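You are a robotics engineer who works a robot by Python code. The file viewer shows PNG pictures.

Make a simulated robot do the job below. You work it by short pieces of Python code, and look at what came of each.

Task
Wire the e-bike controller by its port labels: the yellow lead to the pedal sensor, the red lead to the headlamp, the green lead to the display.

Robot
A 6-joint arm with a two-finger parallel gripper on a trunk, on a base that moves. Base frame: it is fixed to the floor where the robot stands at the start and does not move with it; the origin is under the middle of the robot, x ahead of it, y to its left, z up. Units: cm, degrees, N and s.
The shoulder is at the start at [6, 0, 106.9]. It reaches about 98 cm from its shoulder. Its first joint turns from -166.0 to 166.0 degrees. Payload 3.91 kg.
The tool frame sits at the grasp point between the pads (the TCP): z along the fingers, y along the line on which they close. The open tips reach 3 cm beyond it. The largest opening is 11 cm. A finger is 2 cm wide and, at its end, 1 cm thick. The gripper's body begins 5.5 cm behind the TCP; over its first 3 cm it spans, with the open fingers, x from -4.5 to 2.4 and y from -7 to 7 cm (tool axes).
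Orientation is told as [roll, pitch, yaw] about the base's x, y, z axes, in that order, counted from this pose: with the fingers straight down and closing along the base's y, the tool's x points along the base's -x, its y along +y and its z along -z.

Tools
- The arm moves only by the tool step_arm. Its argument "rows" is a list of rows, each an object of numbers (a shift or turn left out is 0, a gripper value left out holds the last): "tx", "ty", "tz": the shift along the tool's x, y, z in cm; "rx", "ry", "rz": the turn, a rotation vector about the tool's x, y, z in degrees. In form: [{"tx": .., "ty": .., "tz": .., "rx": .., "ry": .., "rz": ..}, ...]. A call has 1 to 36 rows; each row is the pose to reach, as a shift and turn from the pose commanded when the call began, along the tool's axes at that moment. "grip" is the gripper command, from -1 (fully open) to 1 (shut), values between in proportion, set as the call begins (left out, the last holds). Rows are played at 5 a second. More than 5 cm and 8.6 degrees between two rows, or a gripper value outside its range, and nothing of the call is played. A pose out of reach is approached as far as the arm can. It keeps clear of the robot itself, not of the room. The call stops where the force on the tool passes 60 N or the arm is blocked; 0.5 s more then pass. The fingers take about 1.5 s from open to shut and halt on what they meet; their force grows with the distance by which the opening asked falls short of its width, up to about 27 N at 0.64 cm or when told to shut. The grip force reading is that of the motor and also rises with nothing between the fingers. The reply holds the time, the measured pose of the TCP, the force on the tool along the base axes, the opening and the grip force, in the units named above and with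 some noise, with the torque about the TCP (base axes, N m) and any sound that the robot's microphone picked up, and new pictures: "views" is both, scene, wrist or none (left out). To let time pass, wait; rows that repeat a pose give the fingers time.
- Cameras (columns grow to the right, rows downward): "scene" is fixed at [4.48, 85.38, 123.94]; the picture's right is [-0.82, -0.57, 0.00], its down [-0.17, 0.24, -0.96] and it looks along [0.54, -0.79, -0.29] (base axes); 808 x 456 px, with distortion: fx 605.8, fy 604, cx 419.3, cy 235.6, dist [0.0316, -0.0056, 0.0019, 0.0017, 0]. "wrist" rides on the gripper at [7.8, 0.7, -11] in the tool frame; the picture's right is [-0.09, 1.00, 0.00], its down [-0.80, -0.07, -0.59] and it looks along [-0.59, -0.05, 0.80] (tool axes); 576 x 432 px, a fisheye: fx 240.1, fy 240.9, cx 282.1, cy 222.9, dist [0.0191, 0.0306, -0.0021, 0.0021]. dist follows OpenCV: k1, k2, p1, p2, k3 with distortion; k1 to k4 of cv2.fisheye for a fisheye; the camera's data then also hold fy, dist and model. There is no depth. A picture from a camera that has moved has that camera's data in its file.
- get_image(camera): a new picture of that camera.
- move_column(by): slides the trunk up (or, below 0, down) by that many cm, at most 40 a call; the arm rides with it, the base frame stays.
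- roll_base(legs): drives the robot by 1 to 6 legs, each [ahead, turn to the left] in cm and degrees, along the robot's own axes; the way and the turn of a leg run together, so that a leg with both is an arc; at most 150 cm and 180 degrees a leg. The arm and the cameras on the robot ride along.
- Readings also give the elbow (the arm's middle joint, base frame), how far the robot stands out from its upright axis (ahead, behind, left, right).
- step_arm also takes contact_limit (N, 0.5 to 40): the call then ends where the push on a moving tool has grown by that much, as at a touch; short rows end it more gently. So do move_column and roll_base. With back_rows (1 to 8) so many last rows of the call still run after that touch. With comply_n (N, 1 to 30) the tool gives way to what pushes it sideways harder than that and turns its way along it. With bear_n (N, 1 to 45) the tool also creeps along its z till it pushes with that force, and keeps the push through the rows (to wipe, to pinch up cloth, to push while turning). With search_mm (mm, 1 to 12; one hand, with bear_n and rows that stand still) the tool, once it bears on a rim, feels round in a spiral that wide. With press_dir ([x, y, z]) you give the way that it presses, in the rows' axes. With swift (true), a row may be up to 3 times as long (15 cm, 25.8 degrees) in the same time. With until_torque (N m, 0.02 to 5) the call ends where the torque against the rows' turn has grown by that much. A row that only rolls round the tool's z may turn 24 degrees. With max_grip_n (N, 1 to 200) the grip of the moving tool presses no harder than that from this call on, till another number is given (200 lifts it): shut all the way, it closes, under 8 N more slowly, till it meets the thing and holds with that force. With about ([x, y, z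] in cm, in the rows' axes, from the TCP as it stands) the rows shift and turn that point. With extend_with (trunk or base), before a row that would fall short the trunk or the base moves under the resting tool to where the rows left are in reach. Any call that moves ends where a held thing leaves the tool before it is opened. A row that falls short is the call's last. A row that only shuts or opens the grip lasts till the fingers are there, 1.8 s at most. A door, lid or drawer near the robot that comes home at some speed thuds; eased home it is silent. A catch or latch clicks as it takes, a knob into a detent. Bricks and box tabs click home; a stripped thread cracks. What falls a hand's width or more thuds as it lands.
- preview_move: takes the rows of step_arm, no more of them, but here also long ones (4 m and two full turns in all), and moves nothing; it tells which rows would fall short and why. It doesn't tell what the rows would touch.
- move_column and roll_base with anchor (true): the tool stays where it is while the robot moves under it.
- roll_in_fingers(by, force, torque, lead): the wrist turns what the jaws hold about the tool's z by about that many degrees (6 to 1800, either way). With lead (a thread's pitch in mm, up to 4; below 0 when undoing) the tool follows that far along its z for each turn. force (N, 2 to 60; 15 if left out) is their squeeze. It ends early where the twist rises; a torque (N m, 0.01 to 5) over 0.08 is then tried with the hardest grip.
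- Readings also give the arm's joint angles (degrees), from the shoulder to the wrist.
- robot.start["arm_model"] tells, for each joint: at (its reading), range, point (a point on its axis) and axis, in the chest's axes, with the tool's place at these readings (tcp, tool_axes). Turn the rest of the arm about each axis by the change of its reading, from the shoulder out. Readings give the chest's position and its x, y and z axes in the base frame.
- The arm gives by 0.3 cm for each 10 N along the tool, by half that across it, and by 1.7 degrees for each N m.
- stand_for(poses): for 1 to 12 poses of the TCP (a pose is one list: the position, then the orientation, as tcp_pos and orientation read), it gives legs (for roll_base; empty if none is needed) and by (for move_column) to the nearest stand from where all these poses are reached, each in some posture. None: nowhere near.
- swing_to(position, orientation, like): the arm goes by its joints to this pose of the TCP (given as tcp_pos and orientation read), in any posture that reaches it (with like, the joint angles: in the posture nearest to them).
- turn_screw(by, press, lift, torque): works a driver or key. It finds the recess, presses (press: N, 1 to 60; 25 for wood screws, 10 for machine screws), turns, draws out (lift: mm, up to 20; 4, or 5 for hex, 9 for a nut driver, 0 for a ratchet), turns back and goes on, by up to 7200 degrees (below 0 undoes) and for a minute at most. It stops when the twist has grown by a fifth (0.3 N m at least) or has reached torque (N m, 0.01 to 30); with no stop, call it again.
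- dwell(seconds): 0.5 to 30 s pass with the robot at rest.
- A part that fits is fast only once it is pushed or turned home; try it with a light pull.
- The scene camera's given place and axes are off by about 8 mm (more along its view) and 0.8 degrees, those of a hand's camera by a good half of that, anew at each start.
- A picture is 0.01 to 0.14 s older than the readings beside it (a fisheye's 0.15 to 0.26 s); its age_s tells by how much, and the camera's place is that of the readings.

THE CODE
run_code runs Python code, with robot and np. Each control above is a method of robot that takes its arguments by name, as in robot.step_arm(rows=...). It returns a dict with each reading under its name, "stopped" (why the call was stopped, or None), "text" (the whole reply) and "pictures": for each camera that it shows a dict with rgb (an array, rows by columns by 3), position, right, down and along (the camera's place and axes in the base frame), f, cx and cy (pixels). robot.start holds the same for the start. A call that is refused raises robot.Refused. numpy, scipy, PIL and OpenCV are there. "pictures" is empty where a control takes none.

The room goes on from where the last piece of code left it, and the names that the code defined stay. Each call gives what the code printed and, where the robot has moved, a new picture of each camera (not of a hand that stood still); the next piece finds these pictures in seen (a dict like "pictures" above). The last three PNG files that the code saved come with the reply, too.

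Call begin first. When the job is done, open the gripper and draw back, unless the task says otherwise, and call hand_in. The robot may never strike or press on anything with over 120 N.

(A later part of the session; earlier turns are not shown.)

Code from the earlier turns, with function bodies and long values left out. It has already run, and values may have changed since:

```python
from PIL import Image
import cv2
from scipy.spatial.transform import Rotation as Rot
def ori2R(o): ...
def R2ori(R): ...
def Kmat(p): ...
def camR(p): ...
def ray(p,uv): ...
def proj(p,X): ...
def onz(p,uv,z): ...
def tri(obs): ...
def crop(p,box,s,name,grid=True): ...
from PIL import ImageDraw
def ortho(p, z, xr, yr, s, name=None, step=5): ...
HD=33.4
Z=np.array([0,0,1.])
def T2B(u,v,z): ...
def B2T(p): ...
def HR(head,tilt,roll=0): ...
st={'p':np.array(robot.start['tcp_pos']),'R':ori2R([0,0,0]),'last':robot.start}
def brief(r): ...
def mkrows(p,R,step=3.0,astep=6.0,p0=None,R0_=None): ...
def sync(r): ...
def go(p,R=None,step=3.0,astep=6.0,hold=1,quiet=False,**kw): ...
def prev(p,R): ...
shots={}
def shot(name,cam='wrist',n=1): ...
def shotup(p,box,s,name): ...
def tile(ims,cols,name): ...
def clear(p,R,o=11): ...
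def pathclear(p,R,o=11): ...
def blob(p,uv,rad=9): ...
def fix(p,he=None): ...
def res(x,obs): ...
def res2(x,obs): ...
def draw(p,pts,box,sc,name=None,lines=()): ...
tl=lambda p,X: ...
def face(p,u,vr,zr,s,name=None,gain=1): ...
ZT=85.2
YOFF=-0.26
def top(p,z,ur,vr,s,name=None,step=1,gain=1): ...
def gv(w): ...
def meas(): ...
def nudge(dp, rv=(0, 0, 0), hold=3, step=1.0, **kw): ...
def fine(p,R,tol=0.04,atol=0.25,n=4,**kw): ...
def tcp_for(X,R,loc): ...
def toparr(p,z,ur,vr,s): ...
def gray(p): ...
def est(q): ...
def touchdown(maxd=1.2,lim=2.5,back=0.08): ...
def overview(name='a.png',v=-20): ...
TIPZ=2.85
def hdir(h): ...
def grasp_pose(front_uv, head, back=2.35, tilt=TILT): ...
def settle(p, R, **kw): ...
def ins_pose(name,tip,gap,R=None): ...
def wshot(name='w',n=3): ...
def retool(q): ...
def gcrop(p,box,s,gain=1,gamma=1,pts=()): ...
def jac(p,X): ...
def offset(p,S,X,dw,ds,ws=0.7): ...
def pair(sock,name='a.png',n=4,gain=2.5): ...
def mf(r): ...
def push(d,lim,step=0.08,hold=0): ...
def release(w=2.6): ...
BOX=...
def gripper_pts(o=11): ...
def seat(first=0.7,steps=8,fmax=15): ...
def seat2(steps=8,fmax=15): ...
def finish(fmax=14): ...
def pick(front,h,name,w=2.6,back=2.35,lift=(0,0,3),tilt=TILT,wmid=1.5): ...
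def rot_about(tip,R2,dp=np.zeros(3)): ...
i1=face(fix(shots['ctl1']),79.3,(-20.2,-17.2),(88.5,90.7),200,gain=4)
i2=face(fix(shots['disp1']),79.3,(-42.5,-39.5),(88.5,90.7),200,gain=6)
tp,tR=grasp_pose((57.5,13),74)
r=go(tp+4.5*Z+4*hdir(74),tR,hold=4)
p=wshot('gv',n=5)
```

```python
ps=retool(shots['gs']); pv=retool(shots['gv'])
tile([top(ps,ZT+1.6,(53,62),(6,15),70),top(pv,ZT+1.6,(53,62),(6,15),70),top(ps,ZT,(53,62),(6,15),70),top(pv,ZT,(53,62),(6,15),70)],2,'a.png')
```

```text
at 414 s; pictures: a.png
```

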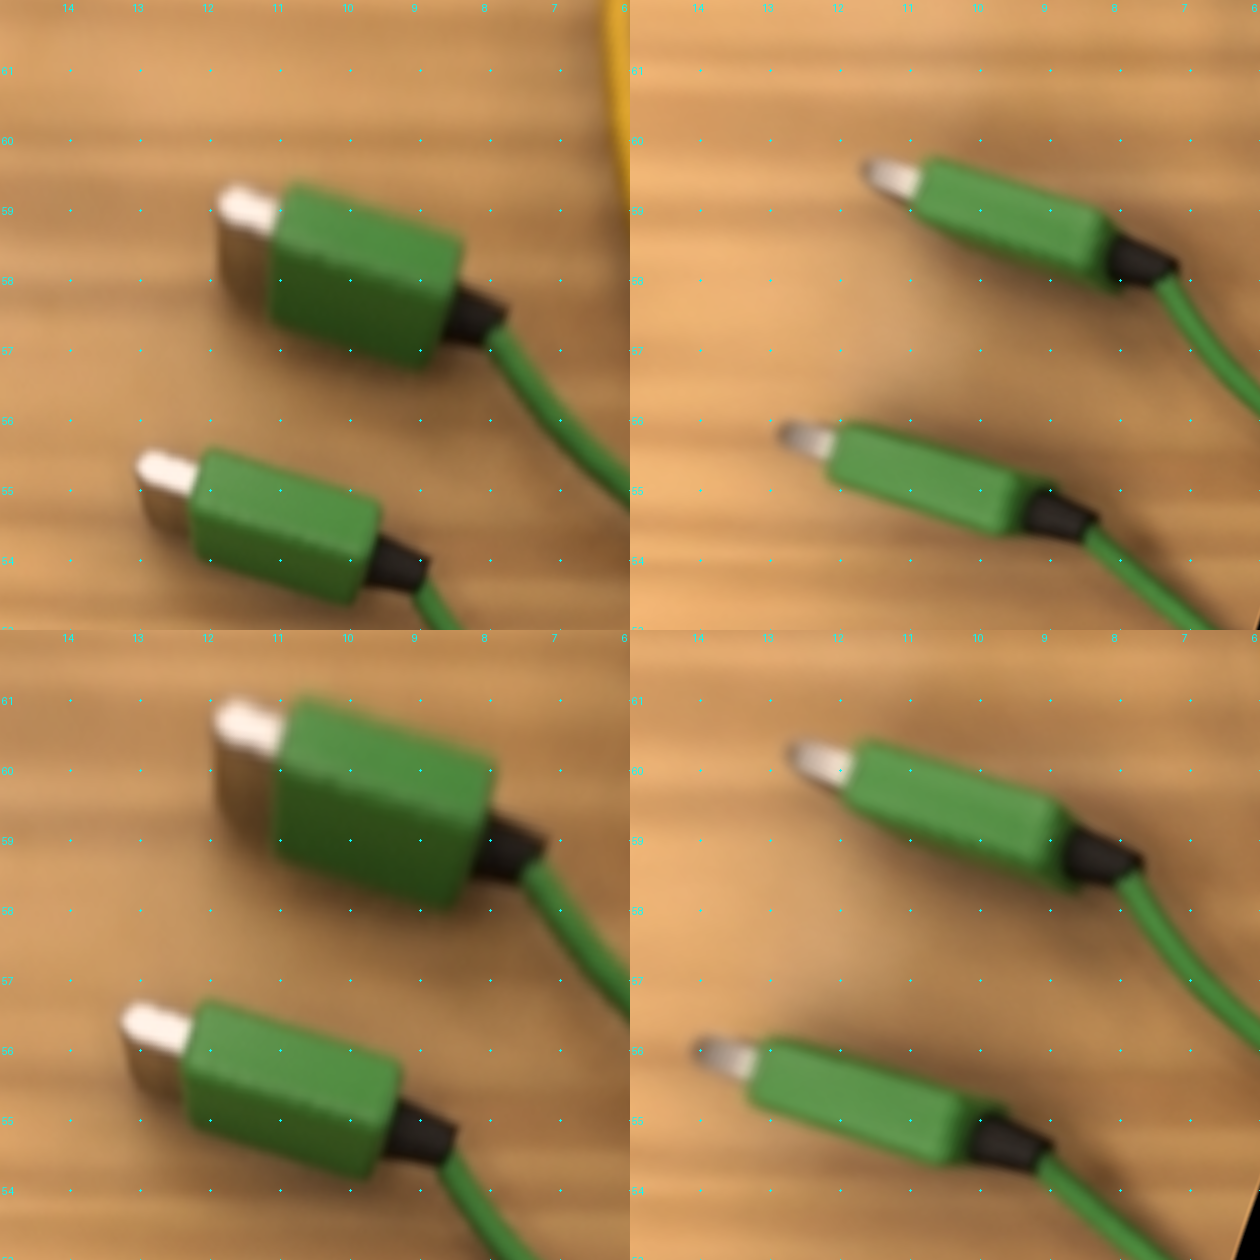

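```python
h=71; R=HR(HD+h,0); G=T2B(58.95,9.65,ZT+0.75)
tp=tcp_for(G,R,(0,0,TIPZ))
r=go(tp+2.5*Z,R,hold=3,grip=gv(2.4),quiet=True)
r=go(tp,R,hold=3,step=0.4,contact_limit=3)
p=wshot('g0'); i1=crop(p,(240,130,340,240),6,None)
r=go(st['p'],grip=gv(1.2),hold=3,quiet=True)
r=go(st['p'],grip=1,hold=5,max_grip_n=15)
p=wshot('g1'); i2=crop(p,(240,130,340,240),6,None)
S=shot('S','scene',n=4); i3=crop(S,(320,360,420,440),7,None)
tile([i1,i2,i3],3,'a.png')
```

```text
t 417.4 stop: None | tcpT [58.67  9.75 88.62] ori [-0.1, 0.0, 104.4] | F(T) [-0.17  0.11  0.2 ] M [-0.03, -0.01, 0.01] open 2.39 gf 0.1 | j [-13.1, 24.5, 0.0, 112.7, -0.1, 42.7, -57.7]
    mean force [0.17, -0.17, -0.2]
    joints allow a turn about the tool's z of [230.0, -110.0]
   err [-0.04  0.02 -0.18] [ 0.02 -0.1   0.  ]
t 420.2 stop: None | tcpT [58.7   9.76 88.62] ori [-0.1, 0.0, 104.4] | F(T) [ 0.25 -0.17  1.  ] M [0.01, 0.01, -0.01] open 0.92 gf 15.7 | j [-13.0, 24.5, 0.0, 112.6, -0.1, 42.8, -57.7]
    mean force [-0.18, -0.15, 0.39]
    joints allow a turn about the tool's z of [230.0, -110.0]
   err [-0.01  0.03 -0.18] [ 0.02 -0.1   0.  ]
at 420 s; pictures: scene, wrist
```

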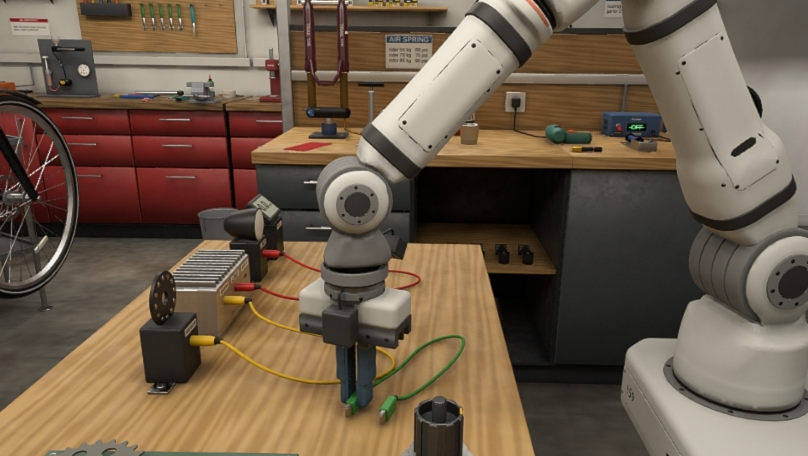

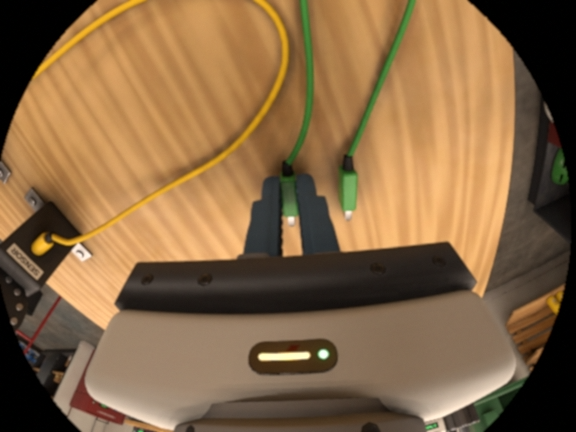

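```python
r=go(st['p'],grip=gv(1.5),hold=3,quiet=True)
r=nudge(0.38*Z,hold=2)
r=go(st['p'],grip=1,hold=6)
pc=np.array([0,YOFF,TIPZ+0.25])
C=st['p']+st['R']@pc; print(B2T(C))
r=nudge(1.5*Z,hold=1)
def pose_about(C,R,loc): return C-R@loc
for hh,rr in((50,46),(45,46),(55,46)):
    R2=HR(HD+hh,0,rr); print(hh,clear(pose_about(C+0.1*Z,R2,pc),R2,0.92)); prev(pose_about(C+1.5*Z,R2,pc),R2)
```

```text
t 424.1 stop: None | tcpT [58.74  9.62 89.26] ori [-0.1, 0.0, 104.4] | F(T) [ 0.84 -0.91  1.4 ] M [-0.01, -0.01, -0.04] open 0.89 gf 15.5 | j [-12.9, 24.0, 0.0, 112.3, -0.1, 43.6, -57.8]
    mean force [0.0, -0.1, 0.46]
    joints allow a turn about the tool's z of [230.0, -110.0]
   err [ 0.03 -0.11  0.08] [ 0.02 -0.1   0.  ]
[58.95  9.65 86.08]
50 (0.1, 1.38)
every row is in reach
45 (0.1, 1.93)
every row is in reach
55 (0.1, 1.3)
every row is in reach
at 425 s; pictures: scene, wrist
```

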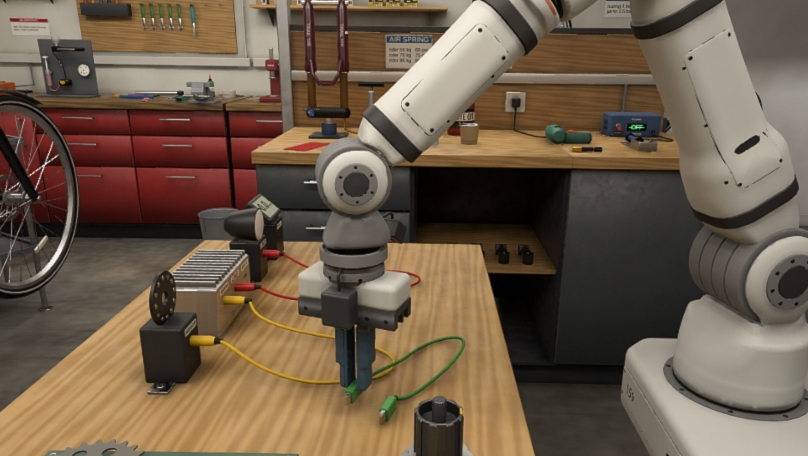

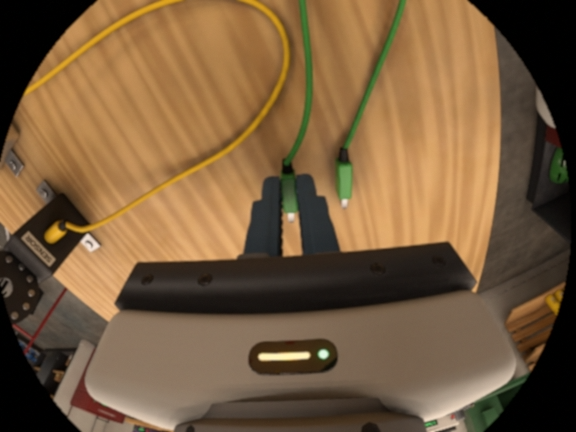

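```python
def go_about(C2,R2,loc,n=None,**kw):
    # move so that tool point loc goes straight to C2 while turning to R2
    C1=st['p']+st['R']@loc; Ra=st['R']; pa=st['p']
    rv=Rot.from_matrix(Ra.T@R2).as_rotvec(degrees=True)
    n=n or int(max(2,np.ceil(np.linalg.norm(rv)/3),np.ceil(np.linalg.norm(C2-C1)/0.5)))
    assert n<=33
    rows=[]
    for i in range(1,n+1):
        t=i/n; Rt=Ra@Rot.from_rotvec(rv*t,degrees=True).as_matrix(); pt=C1+(C2-C1)*t-Rt@loc
        rows.append(dict(zip(('tx','ty','tz','rx','ry','rz'),map(float,np.r_[Ra.T@(pt-pa),rv*t]))))
    r=robot.step_arm(rows=rows+[rows[-1]]*3,**kw); st['last']=r
    if r['stopped']: sync(r)
    else: st['p']=C2-R2@loc; st['R']=R2
    brief(r); return r
C2=C+T2B(0.4,1.0,1.5)
R2=HR(HD+43,0,46)
r=go_about(C2,R2,pc,contact_limit=5)
S=shot('S','scene',n=4); crop(S,(230,300,420,440),7,'a.png')
```

```text
t 429.3 stop: None | tcpT [60.97  8.88 89.89] ori [46.1, 0.1, 76.3] | F(T) [-0.13 -0.75 -0.6 ] M [0.04, -0.04, -0.02] open 0.89 gf 16.5 | j [0.7, 41.3, 0.0, 91.5, 31.7, 83.9, -57.6]
    mean force [-0.21, 0.04, -0.14]
    joints allow a turn about the tool's z of [230.0, -110.0]
at 429 s; pictures: scene, wrist, a.png
```

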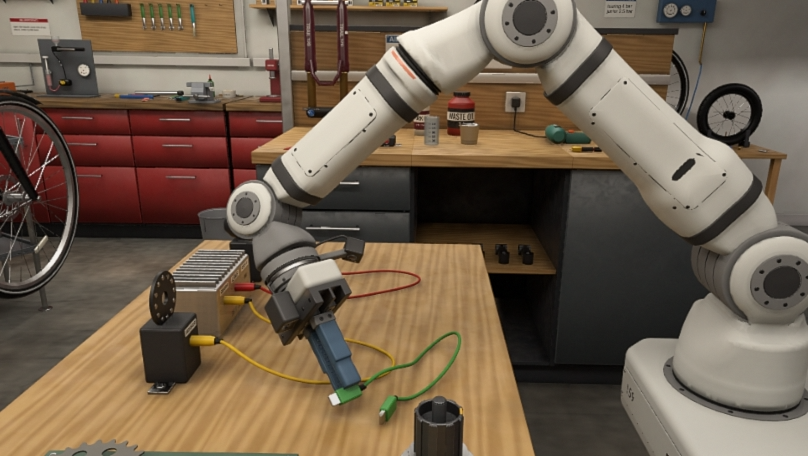

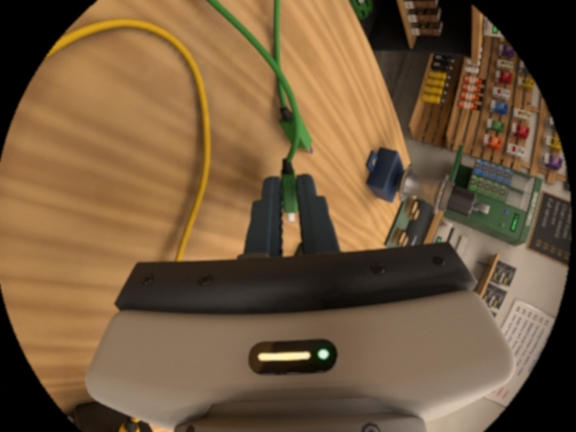

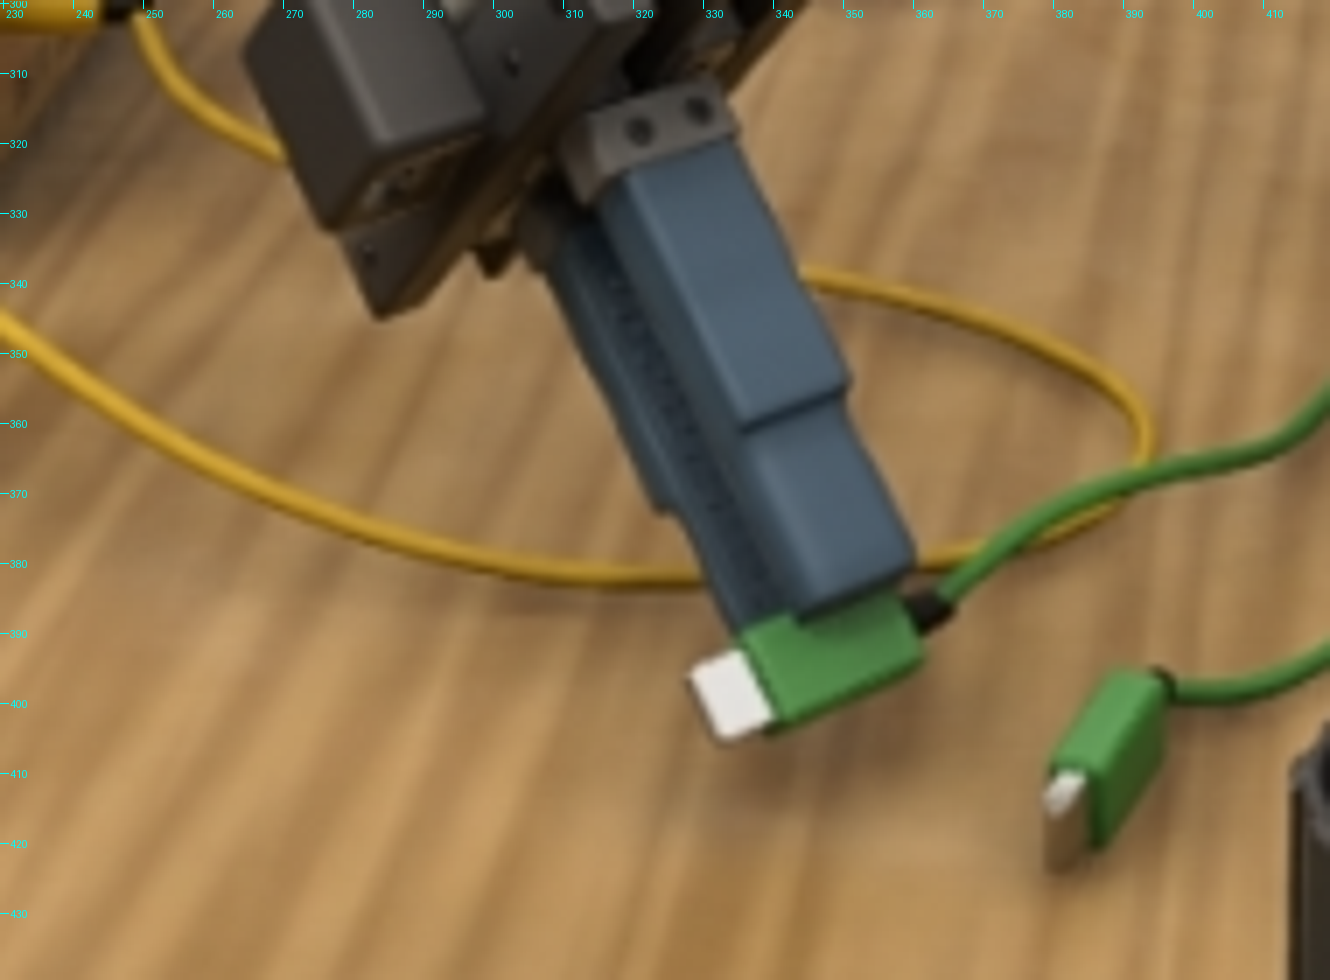

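```python
r=go_about(C2-0.6*Z,HR(HD+43,0,50),pc,contact_limit=4)
touchdown(1.5,2.0,0.15)
ims=[]
def sc(box=(300,350,420,440),s=5,n=2): return crop(shot('S','scene',n=n),box,s,None)
ims.append(sc())
r=go(st['p'],grip=gv(1.25),hold=5,quiet=True); print(r['opening'],mf(r))
ims.append(sc())
lean=hdir(43-90)
for k in range(4):
    r=nudge(lean*0.4,hold=2,step=0.1,contact_limit=4); ims.append(sc()); print(mf(r))
    if r['stopped']: break
tile(ims,3,'a.png')
```

```text
t 430.5 stop: None | tcpT [60.99  8.86 89.14] ori [49.9, -0.1, 76.0] | F(T) [-0.28  0.3  -0.1 ] M [0.03, 0.0, -0.01] open 0.89 gf 15.9 | j [1.5, 43.6, 0.0, 90.3, 33.5, 86.3, -58.8]
    mean force [0.43, 0.0, -0.42]
    joints allow a turn about the tool's z of [230.0, -110.0]
t 433.6 stop: stopped in row 13: the force on the tool changed by as much as was asked; the commanded pose now lies on the row's line, as far along as the tool got | tcpT [60.96  8.87 88.01] ori [50.0, -0.1, 76.0] | F(T) [-0.23  0.75  1.3 ] M [-0.01, 0.03, -0.01] open 0.89 gf 16.5 | j [1.6, 44.5, 0.0, 90.6, 33.6, 85.4, -59.4]
    joints allow a turn about the tool's z of [230.0, -110.0]
    stopped in row 13 the force on the tool changed by as much as was asked; the commanded pose now lies on the row's line, as far along as the tool got
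   err [ 0.1  -0.17  0.34] [ 0.1  -0.02 -0.4 ]
touchdown z 88.22 F [-0.29 -0.24 -0.08]
1.22 [0.36 0.02 0.03]
[ 0.18  0.1  -0.29]
[-0.01  0.11  0.36]
[ 0.41 -0.28  0.65]
[ 0.48 -0.38 -0.18]
at 441 s; pictures: scene, wrist, a.png
```

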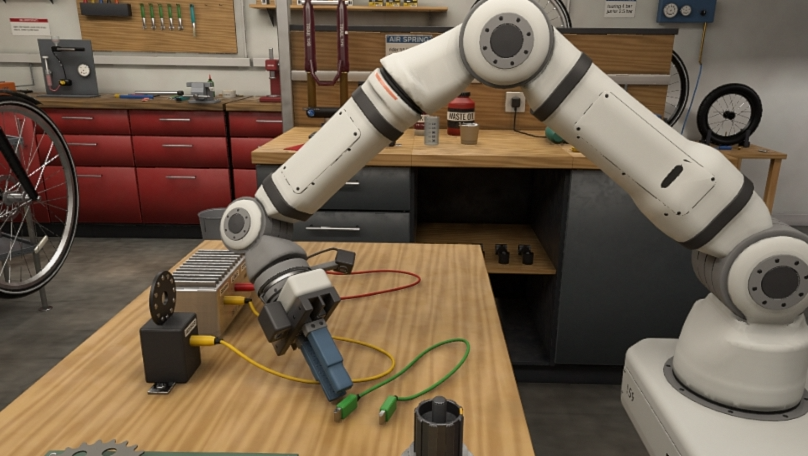

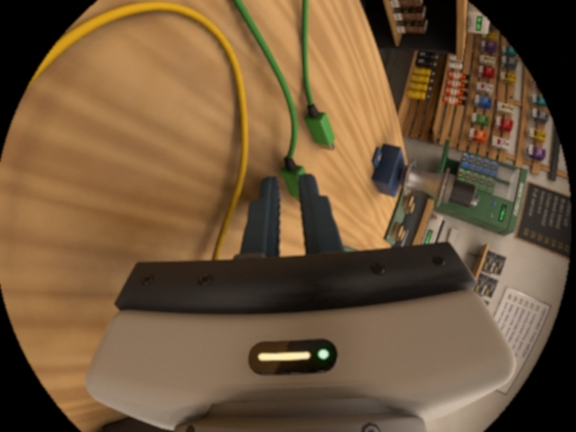

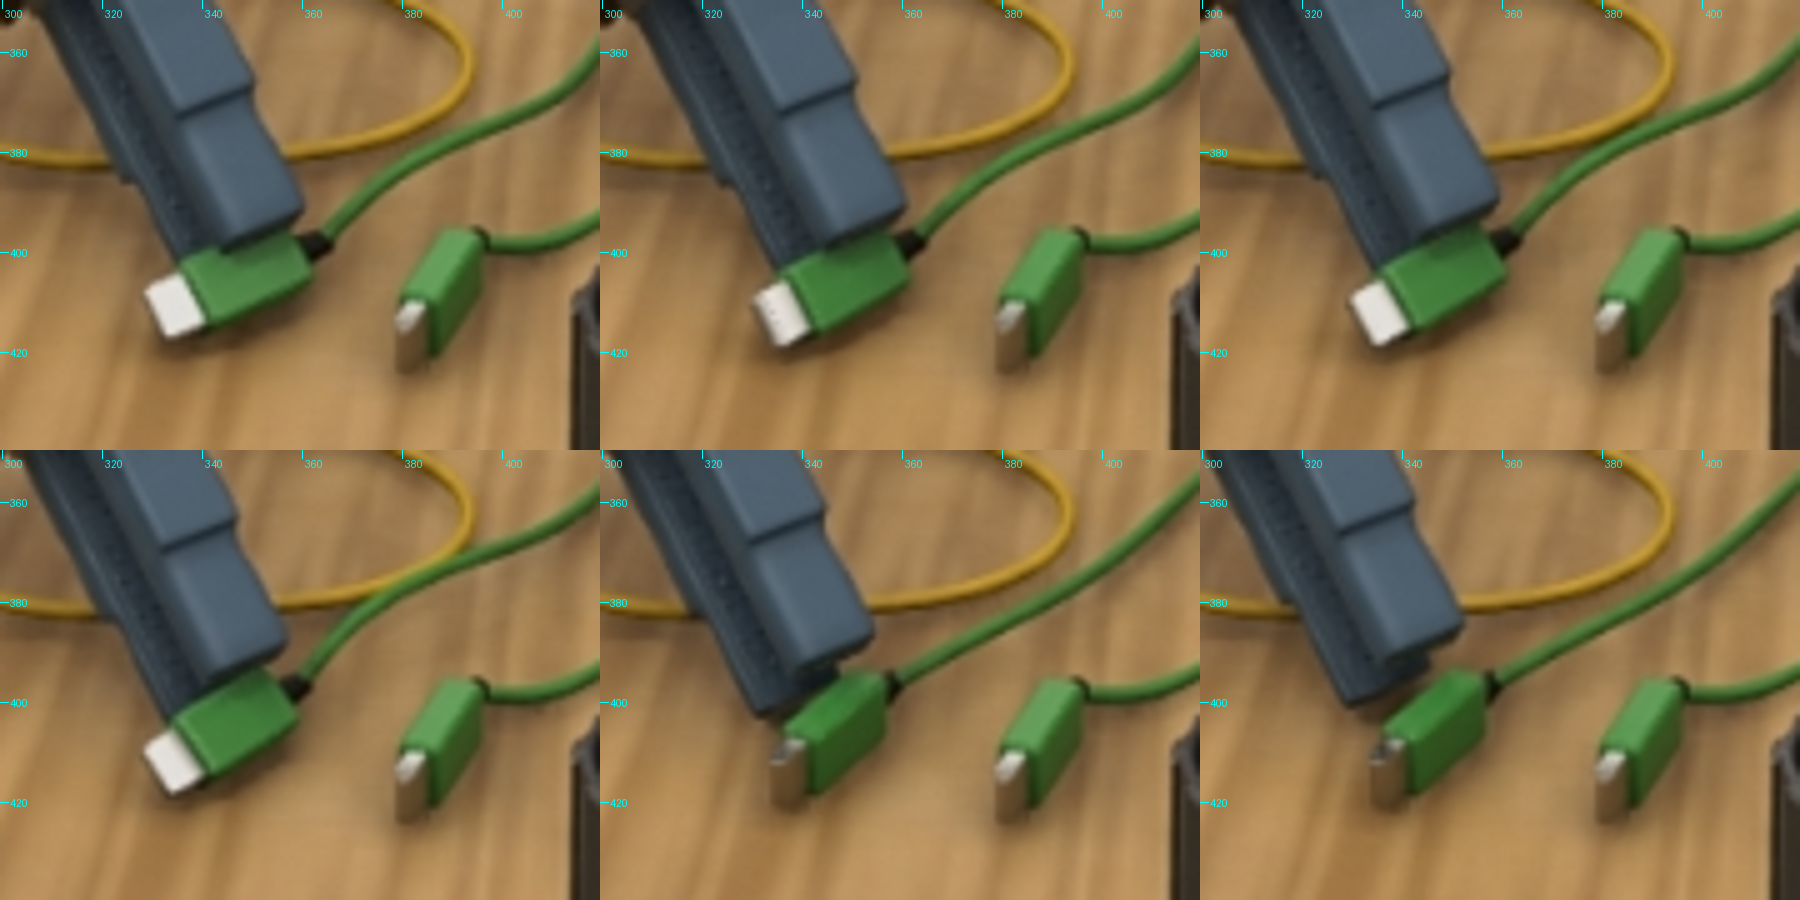

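```python
r=nudge(3*Z+lean*1.0,hold=0,step=0.5)
R=HR(HD+50,0); tp=tcp_for(T2B(59.8,10.2,ZT+5),R,(0,0,TIPZ))+4*hdir(50)
r=go(tp,R,hold=4,grip=gv(3),astep=4,step=1)
p=wshot('gv',n=4); tile([top(p,ZT+1.5,(53,64),(4,15),70),top(p,ZT+.75,(53,64),(4,15),70)],2,'a.png')
```

```text
t 446.5 stop: None | tcpT [62.43 13.32 93.21] ori [0.1, -0.1, 83.2] | F(T) [-0.94  0.02  0.1 ] M [0.02, -0.03, -0.01] open 2.98 gf 0.2 | j [-15.9, 25.7, 0.0, 102.0, 0.1, 52.2, -33.8]
    mean force [-0.11, 0.16, -0.22]
    joints allow a turn about the tool's z of [200.0, -130.0]
   err [ 0.26 -0.11  0.16] [ 0.11  0.09 -0.2 ]
at 447 s; pictures: scene, wrist, a.png
```

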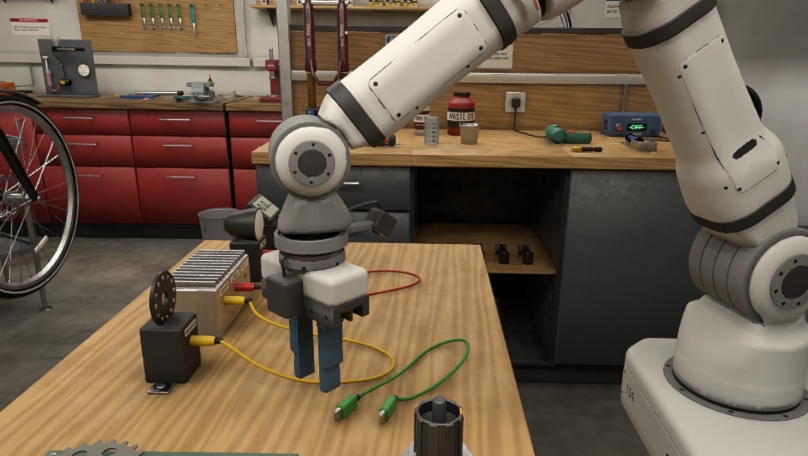

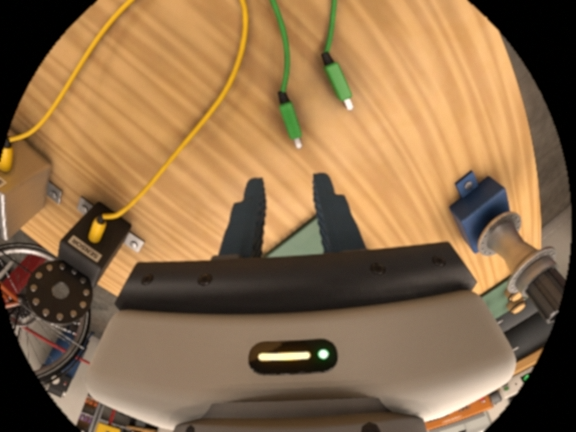

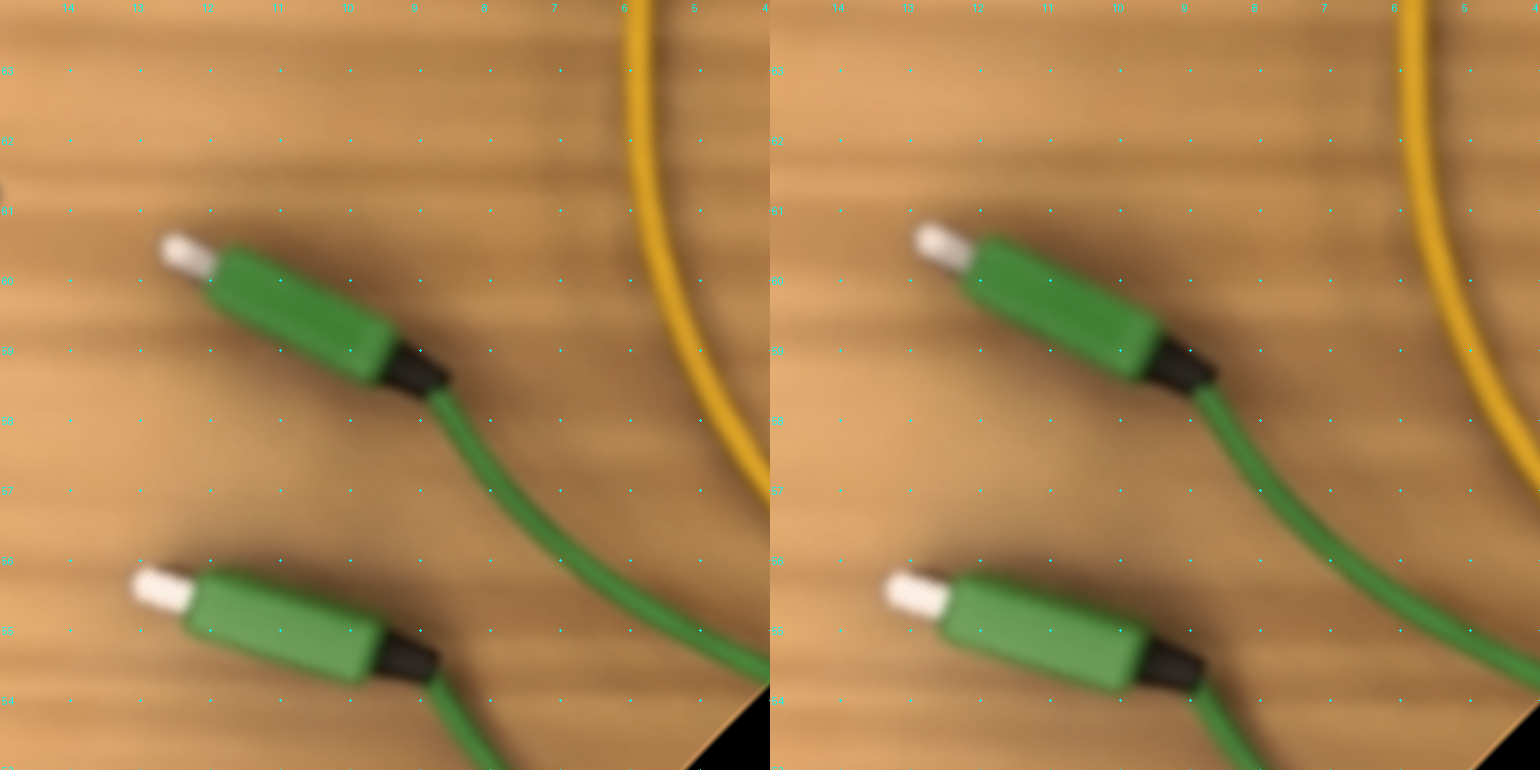

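```python
h=62.5; R=HR(HD+h,0); G=T2B(59.5,10.72,ZT+1.5)-0.1*hdir(h)
tp=tcp_for(G,R,(0,-1.55,TIPZ))
r=go(tp+1.5*Z,R,hold=3,grip=gv(1.6),step=1,quiet=True)
r=go(tp+0.4*Z,R,hold=1,step=0.4,contact_limit=3,quiet=True)
touchdown(0.9,2.0,0.0)
A0=st['p'].copy(); right=hdir(h-90)
def arc(th): t=np.radians(th); return right*(1.3*np.sin(t)-0.72*np.cos(t)+0.72+0.2*t)+Z*(1.3*np.cos(t)+0.72*np.sin(t)-1.3)
def path(pts,hold=3,**kw):
    rows=[dict(zip(('tx','ty','tz'),map(float,st['R'].T@(q-st['p'])))) for q in pts]
    r=robot.step_arm(rows=rows+[rows[-1]]*hold,**kw); st['last']=r
    if r['stopped']: Rk=st['R']; sync(r); st['R']=Rk; print(r['stopped'])
    else: st['p']=pts[-1].copy()
    print(B2T(r['tcp_pos']),'F',mf(r),'open',r['opening']); return r
def both(box=(300,350,420,440)):
    a=crop(wshot(n=2),(240,140,340,230),5,None); b=sc(box)
    o=Image.new('RGB',(max(a.width,b.width),a.height+b.height)); o.paste(a,(0,0)); o.paste(b,(0,a.height)); return o
ims=[both()]
path([A0-0.06*Z]); 
for a,b in((0,15),(15,32)):
    r=path([A0+arc(t)-0.06*Z for t in np.linspace(a,b,6)[1:]],contact_limit=8); ims.append(both())
tile(ims,3,'a.png')
```

```text
t 451.8 stop: stopped in row 8: the force on the tool changed by as much as was asked; the commanded pose now lies on the row's line, as far along as the tool got | tcpT [57.95 11.43 89.62] ori [0.0, -0.2, 95.9] | F(T) [ 0.86 -0.33  1.3 ] M [-0.04, 0.0, -0.05] open 1.58 gf 0.0 | j [-15.1, 23.2, 0.0, 113.0, 0.2, 43.6, -47.3]
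    joints allow a turn about the tool's z of [220.0, -120.0]
    stopped in row 8 the force on the tool changed by as much as was asked; the commanded pose now lies on the row's line, as far along as the tool got
   err [ 0.1  -0.04  0.57] [0.2  0.02 0.  ]
touchdown z 89.55 F [-0.31 -0.13  0.93]
[58.05 11.27 89.58] F [0.36 0.27 0.69] open 1.58
[58.46 11.13 89.64] F [-0.32  0.45 -0.28] open 1.58
[58.85 10.93 89.66] F [ 0.18 -0.36  0.15] open 1.58
at 457 s; pictures: scene, wrist, a.png
```

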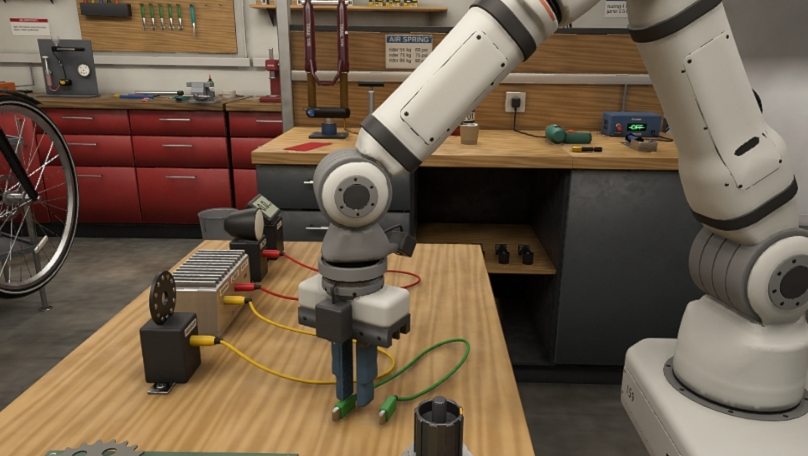

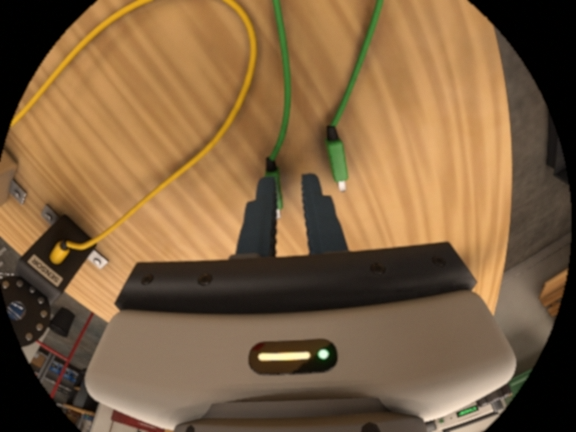

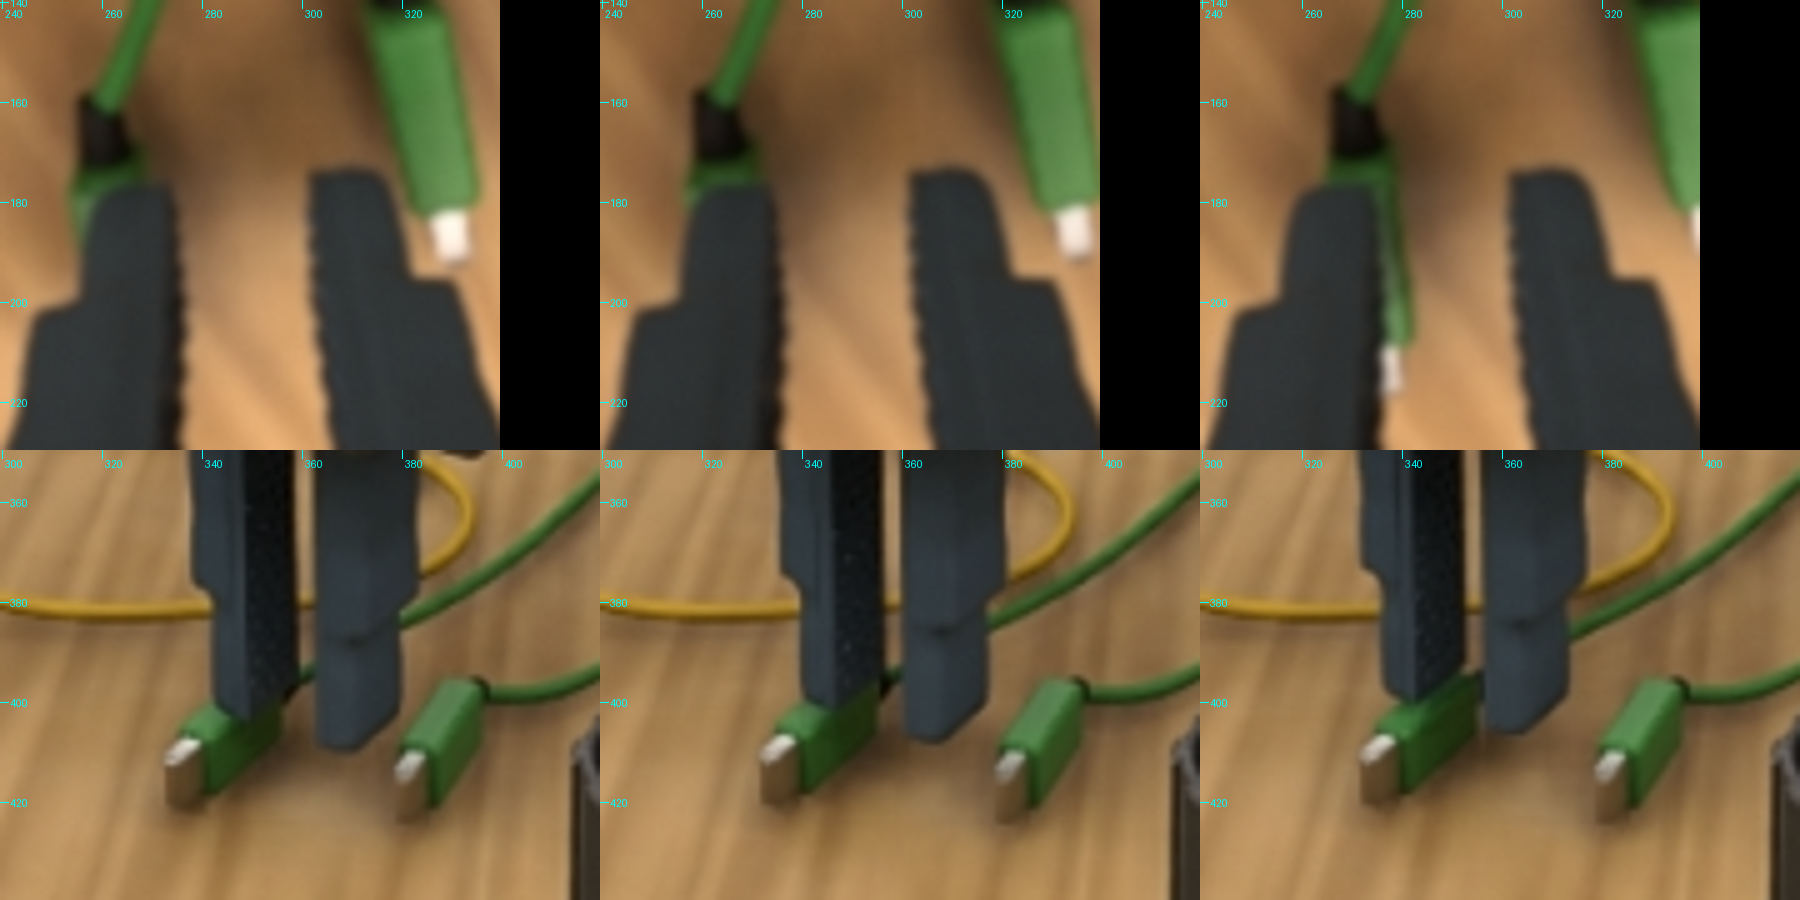

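```python
r=path([st['p']+0.3*Z, A0+0.4*Z+right*0.3, A0+right*0.3+0.1*Z],hold=1)
r=path([A0+right*0.3-0.08*Z,A0+right*0.3-0.17*Z],hold=5,contact_limit=8)
ims=[both()]
for k in range(2):
    r=path([st['p']+right*0.05*i for i in range(1,7)],hold=5,contact_limit=8); ims.append(both())
    f=np.array(r.get('mean force',r['wrist_force'])); print('lateral',f@right,'normal',f[2])
tile(ims,3,'a.png')
```

```text
[58.2  11.14 89.68] F [-0.13 -1.11 -0.1 ] open 1.58
[58.24 11.06 89.63] F [-0.1  -0.09  2.22] open 1.58
[58.25 11.24 89.54] F [-3.23  2.53  8.03] open 1.52
lateral -4.0344129848694505 normal 8.03
[58.73 10.99 89.64] F [-2.13  1.69  5.24] open 1.53
lateral -2.6709744255586028 normal 5.24
at 464 s; pictures: scene, wrist, a.png
```

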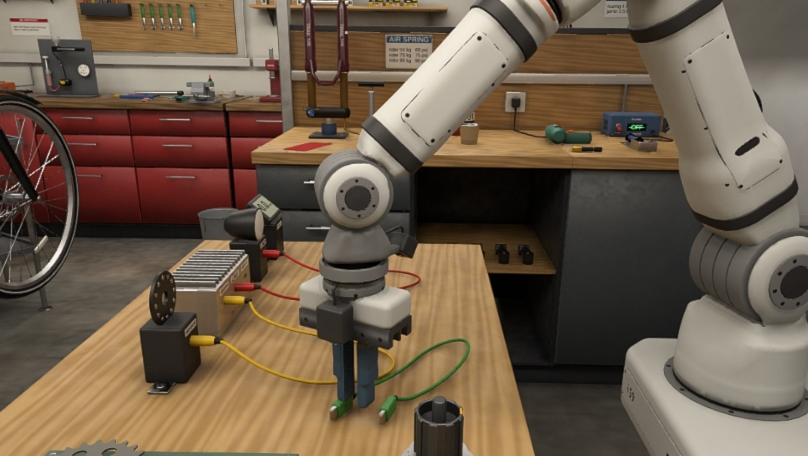

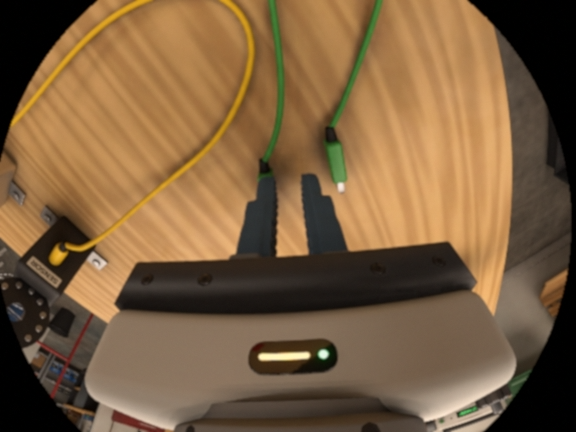

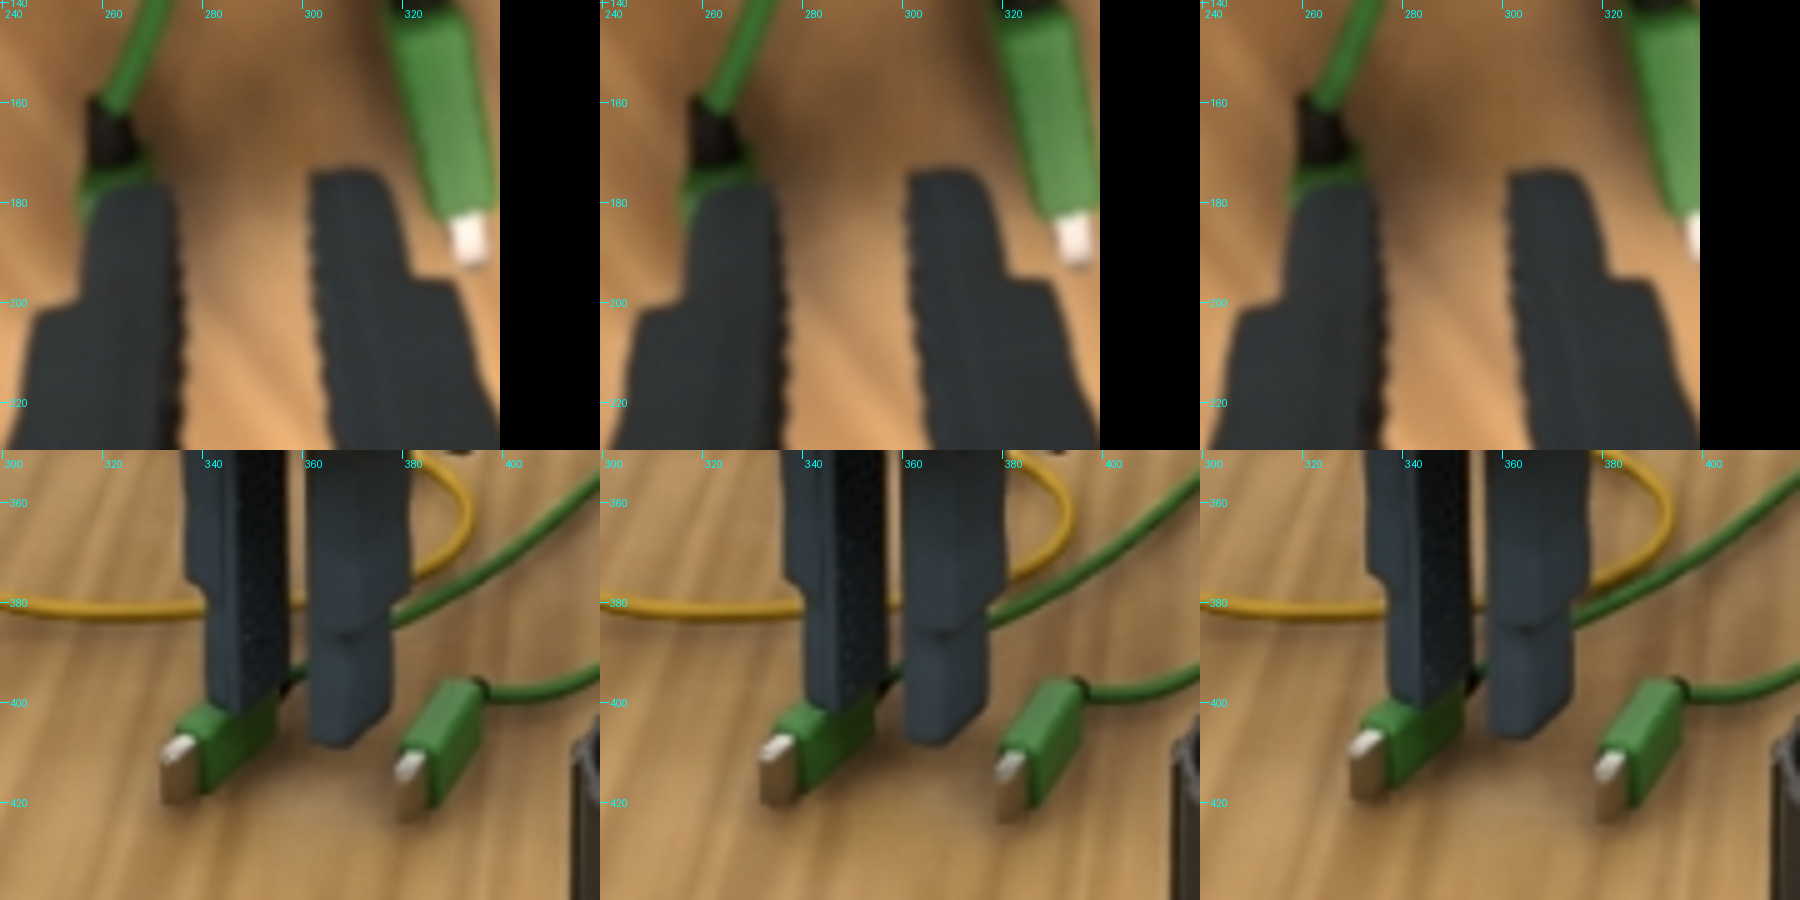

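```python
r=path([st['p']-right*0.1+0.15*Z,st['p']-right*0.1+1.0*Z],hold=1)
GAP=1.85; LEAN=-10
Eloc=np.array([0,YOFF-GAP/2,TIPZ])
R=HR(HD+h,0,LEAN); G=T2B(59.5,10.72,ZT+1.5)+right*0.6-0.1*hdir(h)
r=go(G+1.2*Z-R@Eloc,R,hold=5,grip=gv(GAP),step=0.5,astep=2)
def topal(p,z,C,h,half=2.5,s=120,marks=()):
    a=np.arange(half,-half,-1/s); F,Lf=np.meshgrid(a,a,indexing='ij')
    X=C*[1,1,0]+z*Z+F[...,None]*hdir(h)+Lf[...,None]*hdir(h+90)
    uv=proj(p,X).astype(np.float32)
    im=Image.fromarray(np.clip(cv2.remap(p['rgb'],uv[...,0],uv[...,1],cv2.INTER_CUBIC)*1.3,0,255).astype(np.uint8)); d=ImageDraw.Draw(im)
    for x in np.arange(-2,2.1,.5):
        d.text(((half+x)*s-5,2),'%g'%x,fill=(0,255,255)); d.text((2,(half-x)*s-5),'%g'%x,fill=(0,255,255))
        for y in np.arange(-2,2.1,.5): d.ellipse([(half+x)*s-1,(half+y)*s-1,(half+x)*s+1,(half+y)*s+1],fill=(0,255,255))
    return im
p=wshot(n=4); E=tl(p,Eloc); print(B2T(E))
tile([topal(p,ZT+1.5,E,h),crop(p,(240,140,340,230),6,None)],2,'a.png')
```

```text
[58.63 11.   90.4 ] F [ 0.31 -0.44  0.5 ] open 1.57
t 467.1 stop: None | tcpT [58.68 11.06 90.35] ori [-10.0, 0.0, 95.8] | F(T) [ 1.2  -0.55  0.7 ] M [-0.01, -0.02, -0.03] open 1.87 gf 0.0 | j [-17.6, 20.7, 0.0, 116.2, -11.9, 36.6, -35.5]
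    mean force [0.12, 0.08, -0.11]
    joints allow a turn about the tool's z of [200.0, -130.0]
   err [ 0.17 -0.06 -0.15] [-0.   0.  -0.1]
[60.07 10.34 87.69]
at 467 s; pictures: scene, wrist, a.png
```

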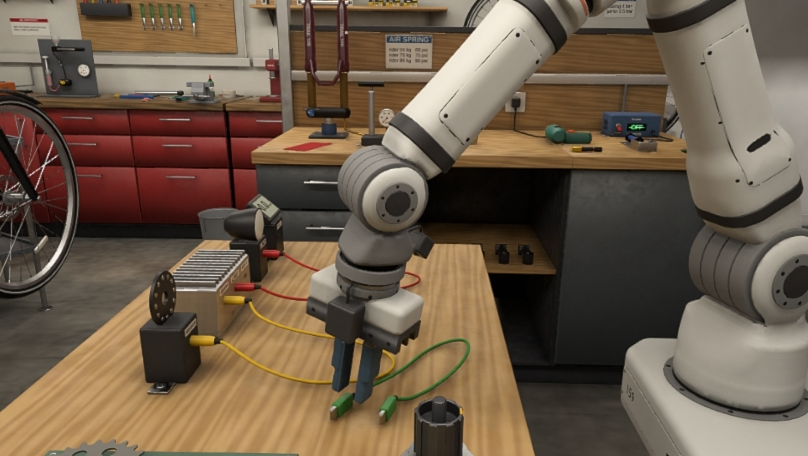

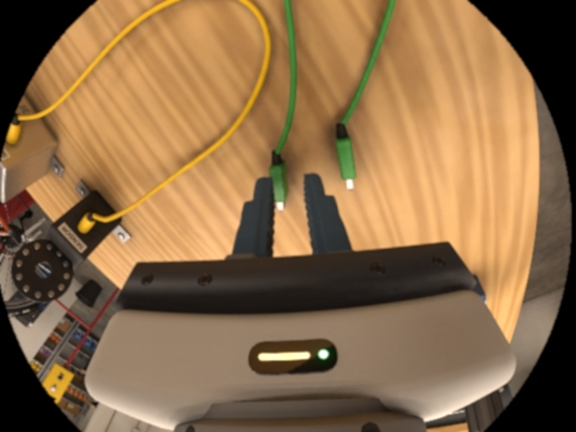

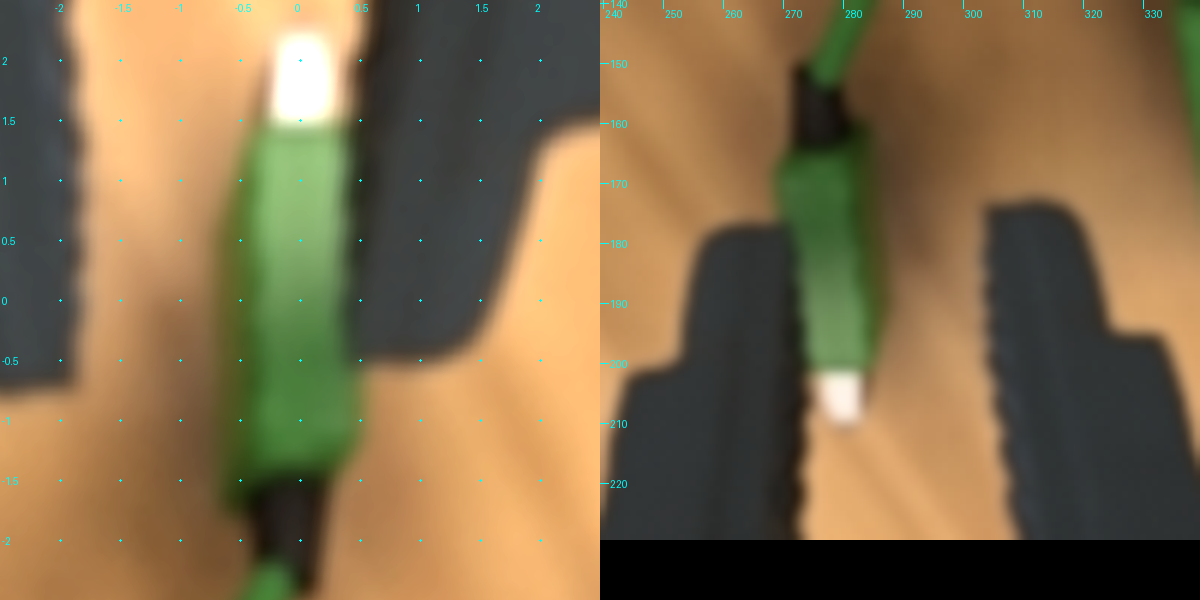

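```python
r=nudge(right*0.1-0.7*Z,hold=2,step=0.3,contact_limit=3)
touchdown(0.9,2.0,0.0)
A0=st['p'].copy()
def arc(th,pre=0.1):
    t=np.radians(th); s=np.radians(th-13)
    return right*(1.42*np.sin(t)-0.34*np.cos(t)+0.34+0.08*t-pre*np.sin(s))+Z*(1.42*np.cos(t)+0.34*np.sin(t)-1.42-pre*np.cos(s))
path([A0+arc(0)],hold=4); ims=[both()]
for a,b in((0,20),(20,40)):
    r=path([A0+arc(t) for t in np.linspace(a,b,8)[1:]],hold=4,contact_limit=8); ims.append(both())
tile(ims,3,'a.png')
```

```text
t 470.1 stop: stopped in row 6: the force on the tool changed by as much as was asked; the commanded pose now lies on the row's line, as far along as the tool got | tcpT [58.66 10.89 89.26] ori [-10.0, 0.0, 95.8] | F(T) [-0.39  0.5   0.1 ] M [-0.01, 0.04, -0.03] open 1.87 gf 0.1 | j [-17.5, 21.5, 0.0, 116.9, -12.3, 35.1, -35.1]
    joints allow a turn about the tool's z of [200.0, -130.0]
    stopped in row 6 the force on the tool changed by as much as was asked; the commanded pose now lies on the row's line, as far along as the tool got
   err [ 0.06 -0.19  0.36] [-0.   0.  -0.1]
touchdown z 89.26 F [-0.39  0.19  0.89]
[58.79 10.96 89.3 ] F [-0.67  0.06  2.57] open 1.87
[59.27 10.58 89.52] F [-0.74 -1.05  2.32] open 1.9
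[59.68 10.45 89.26] F [ 0.5  -0.71  4.62] open 1.93
at 477 s; pictures: scene, wrist, a.png
```

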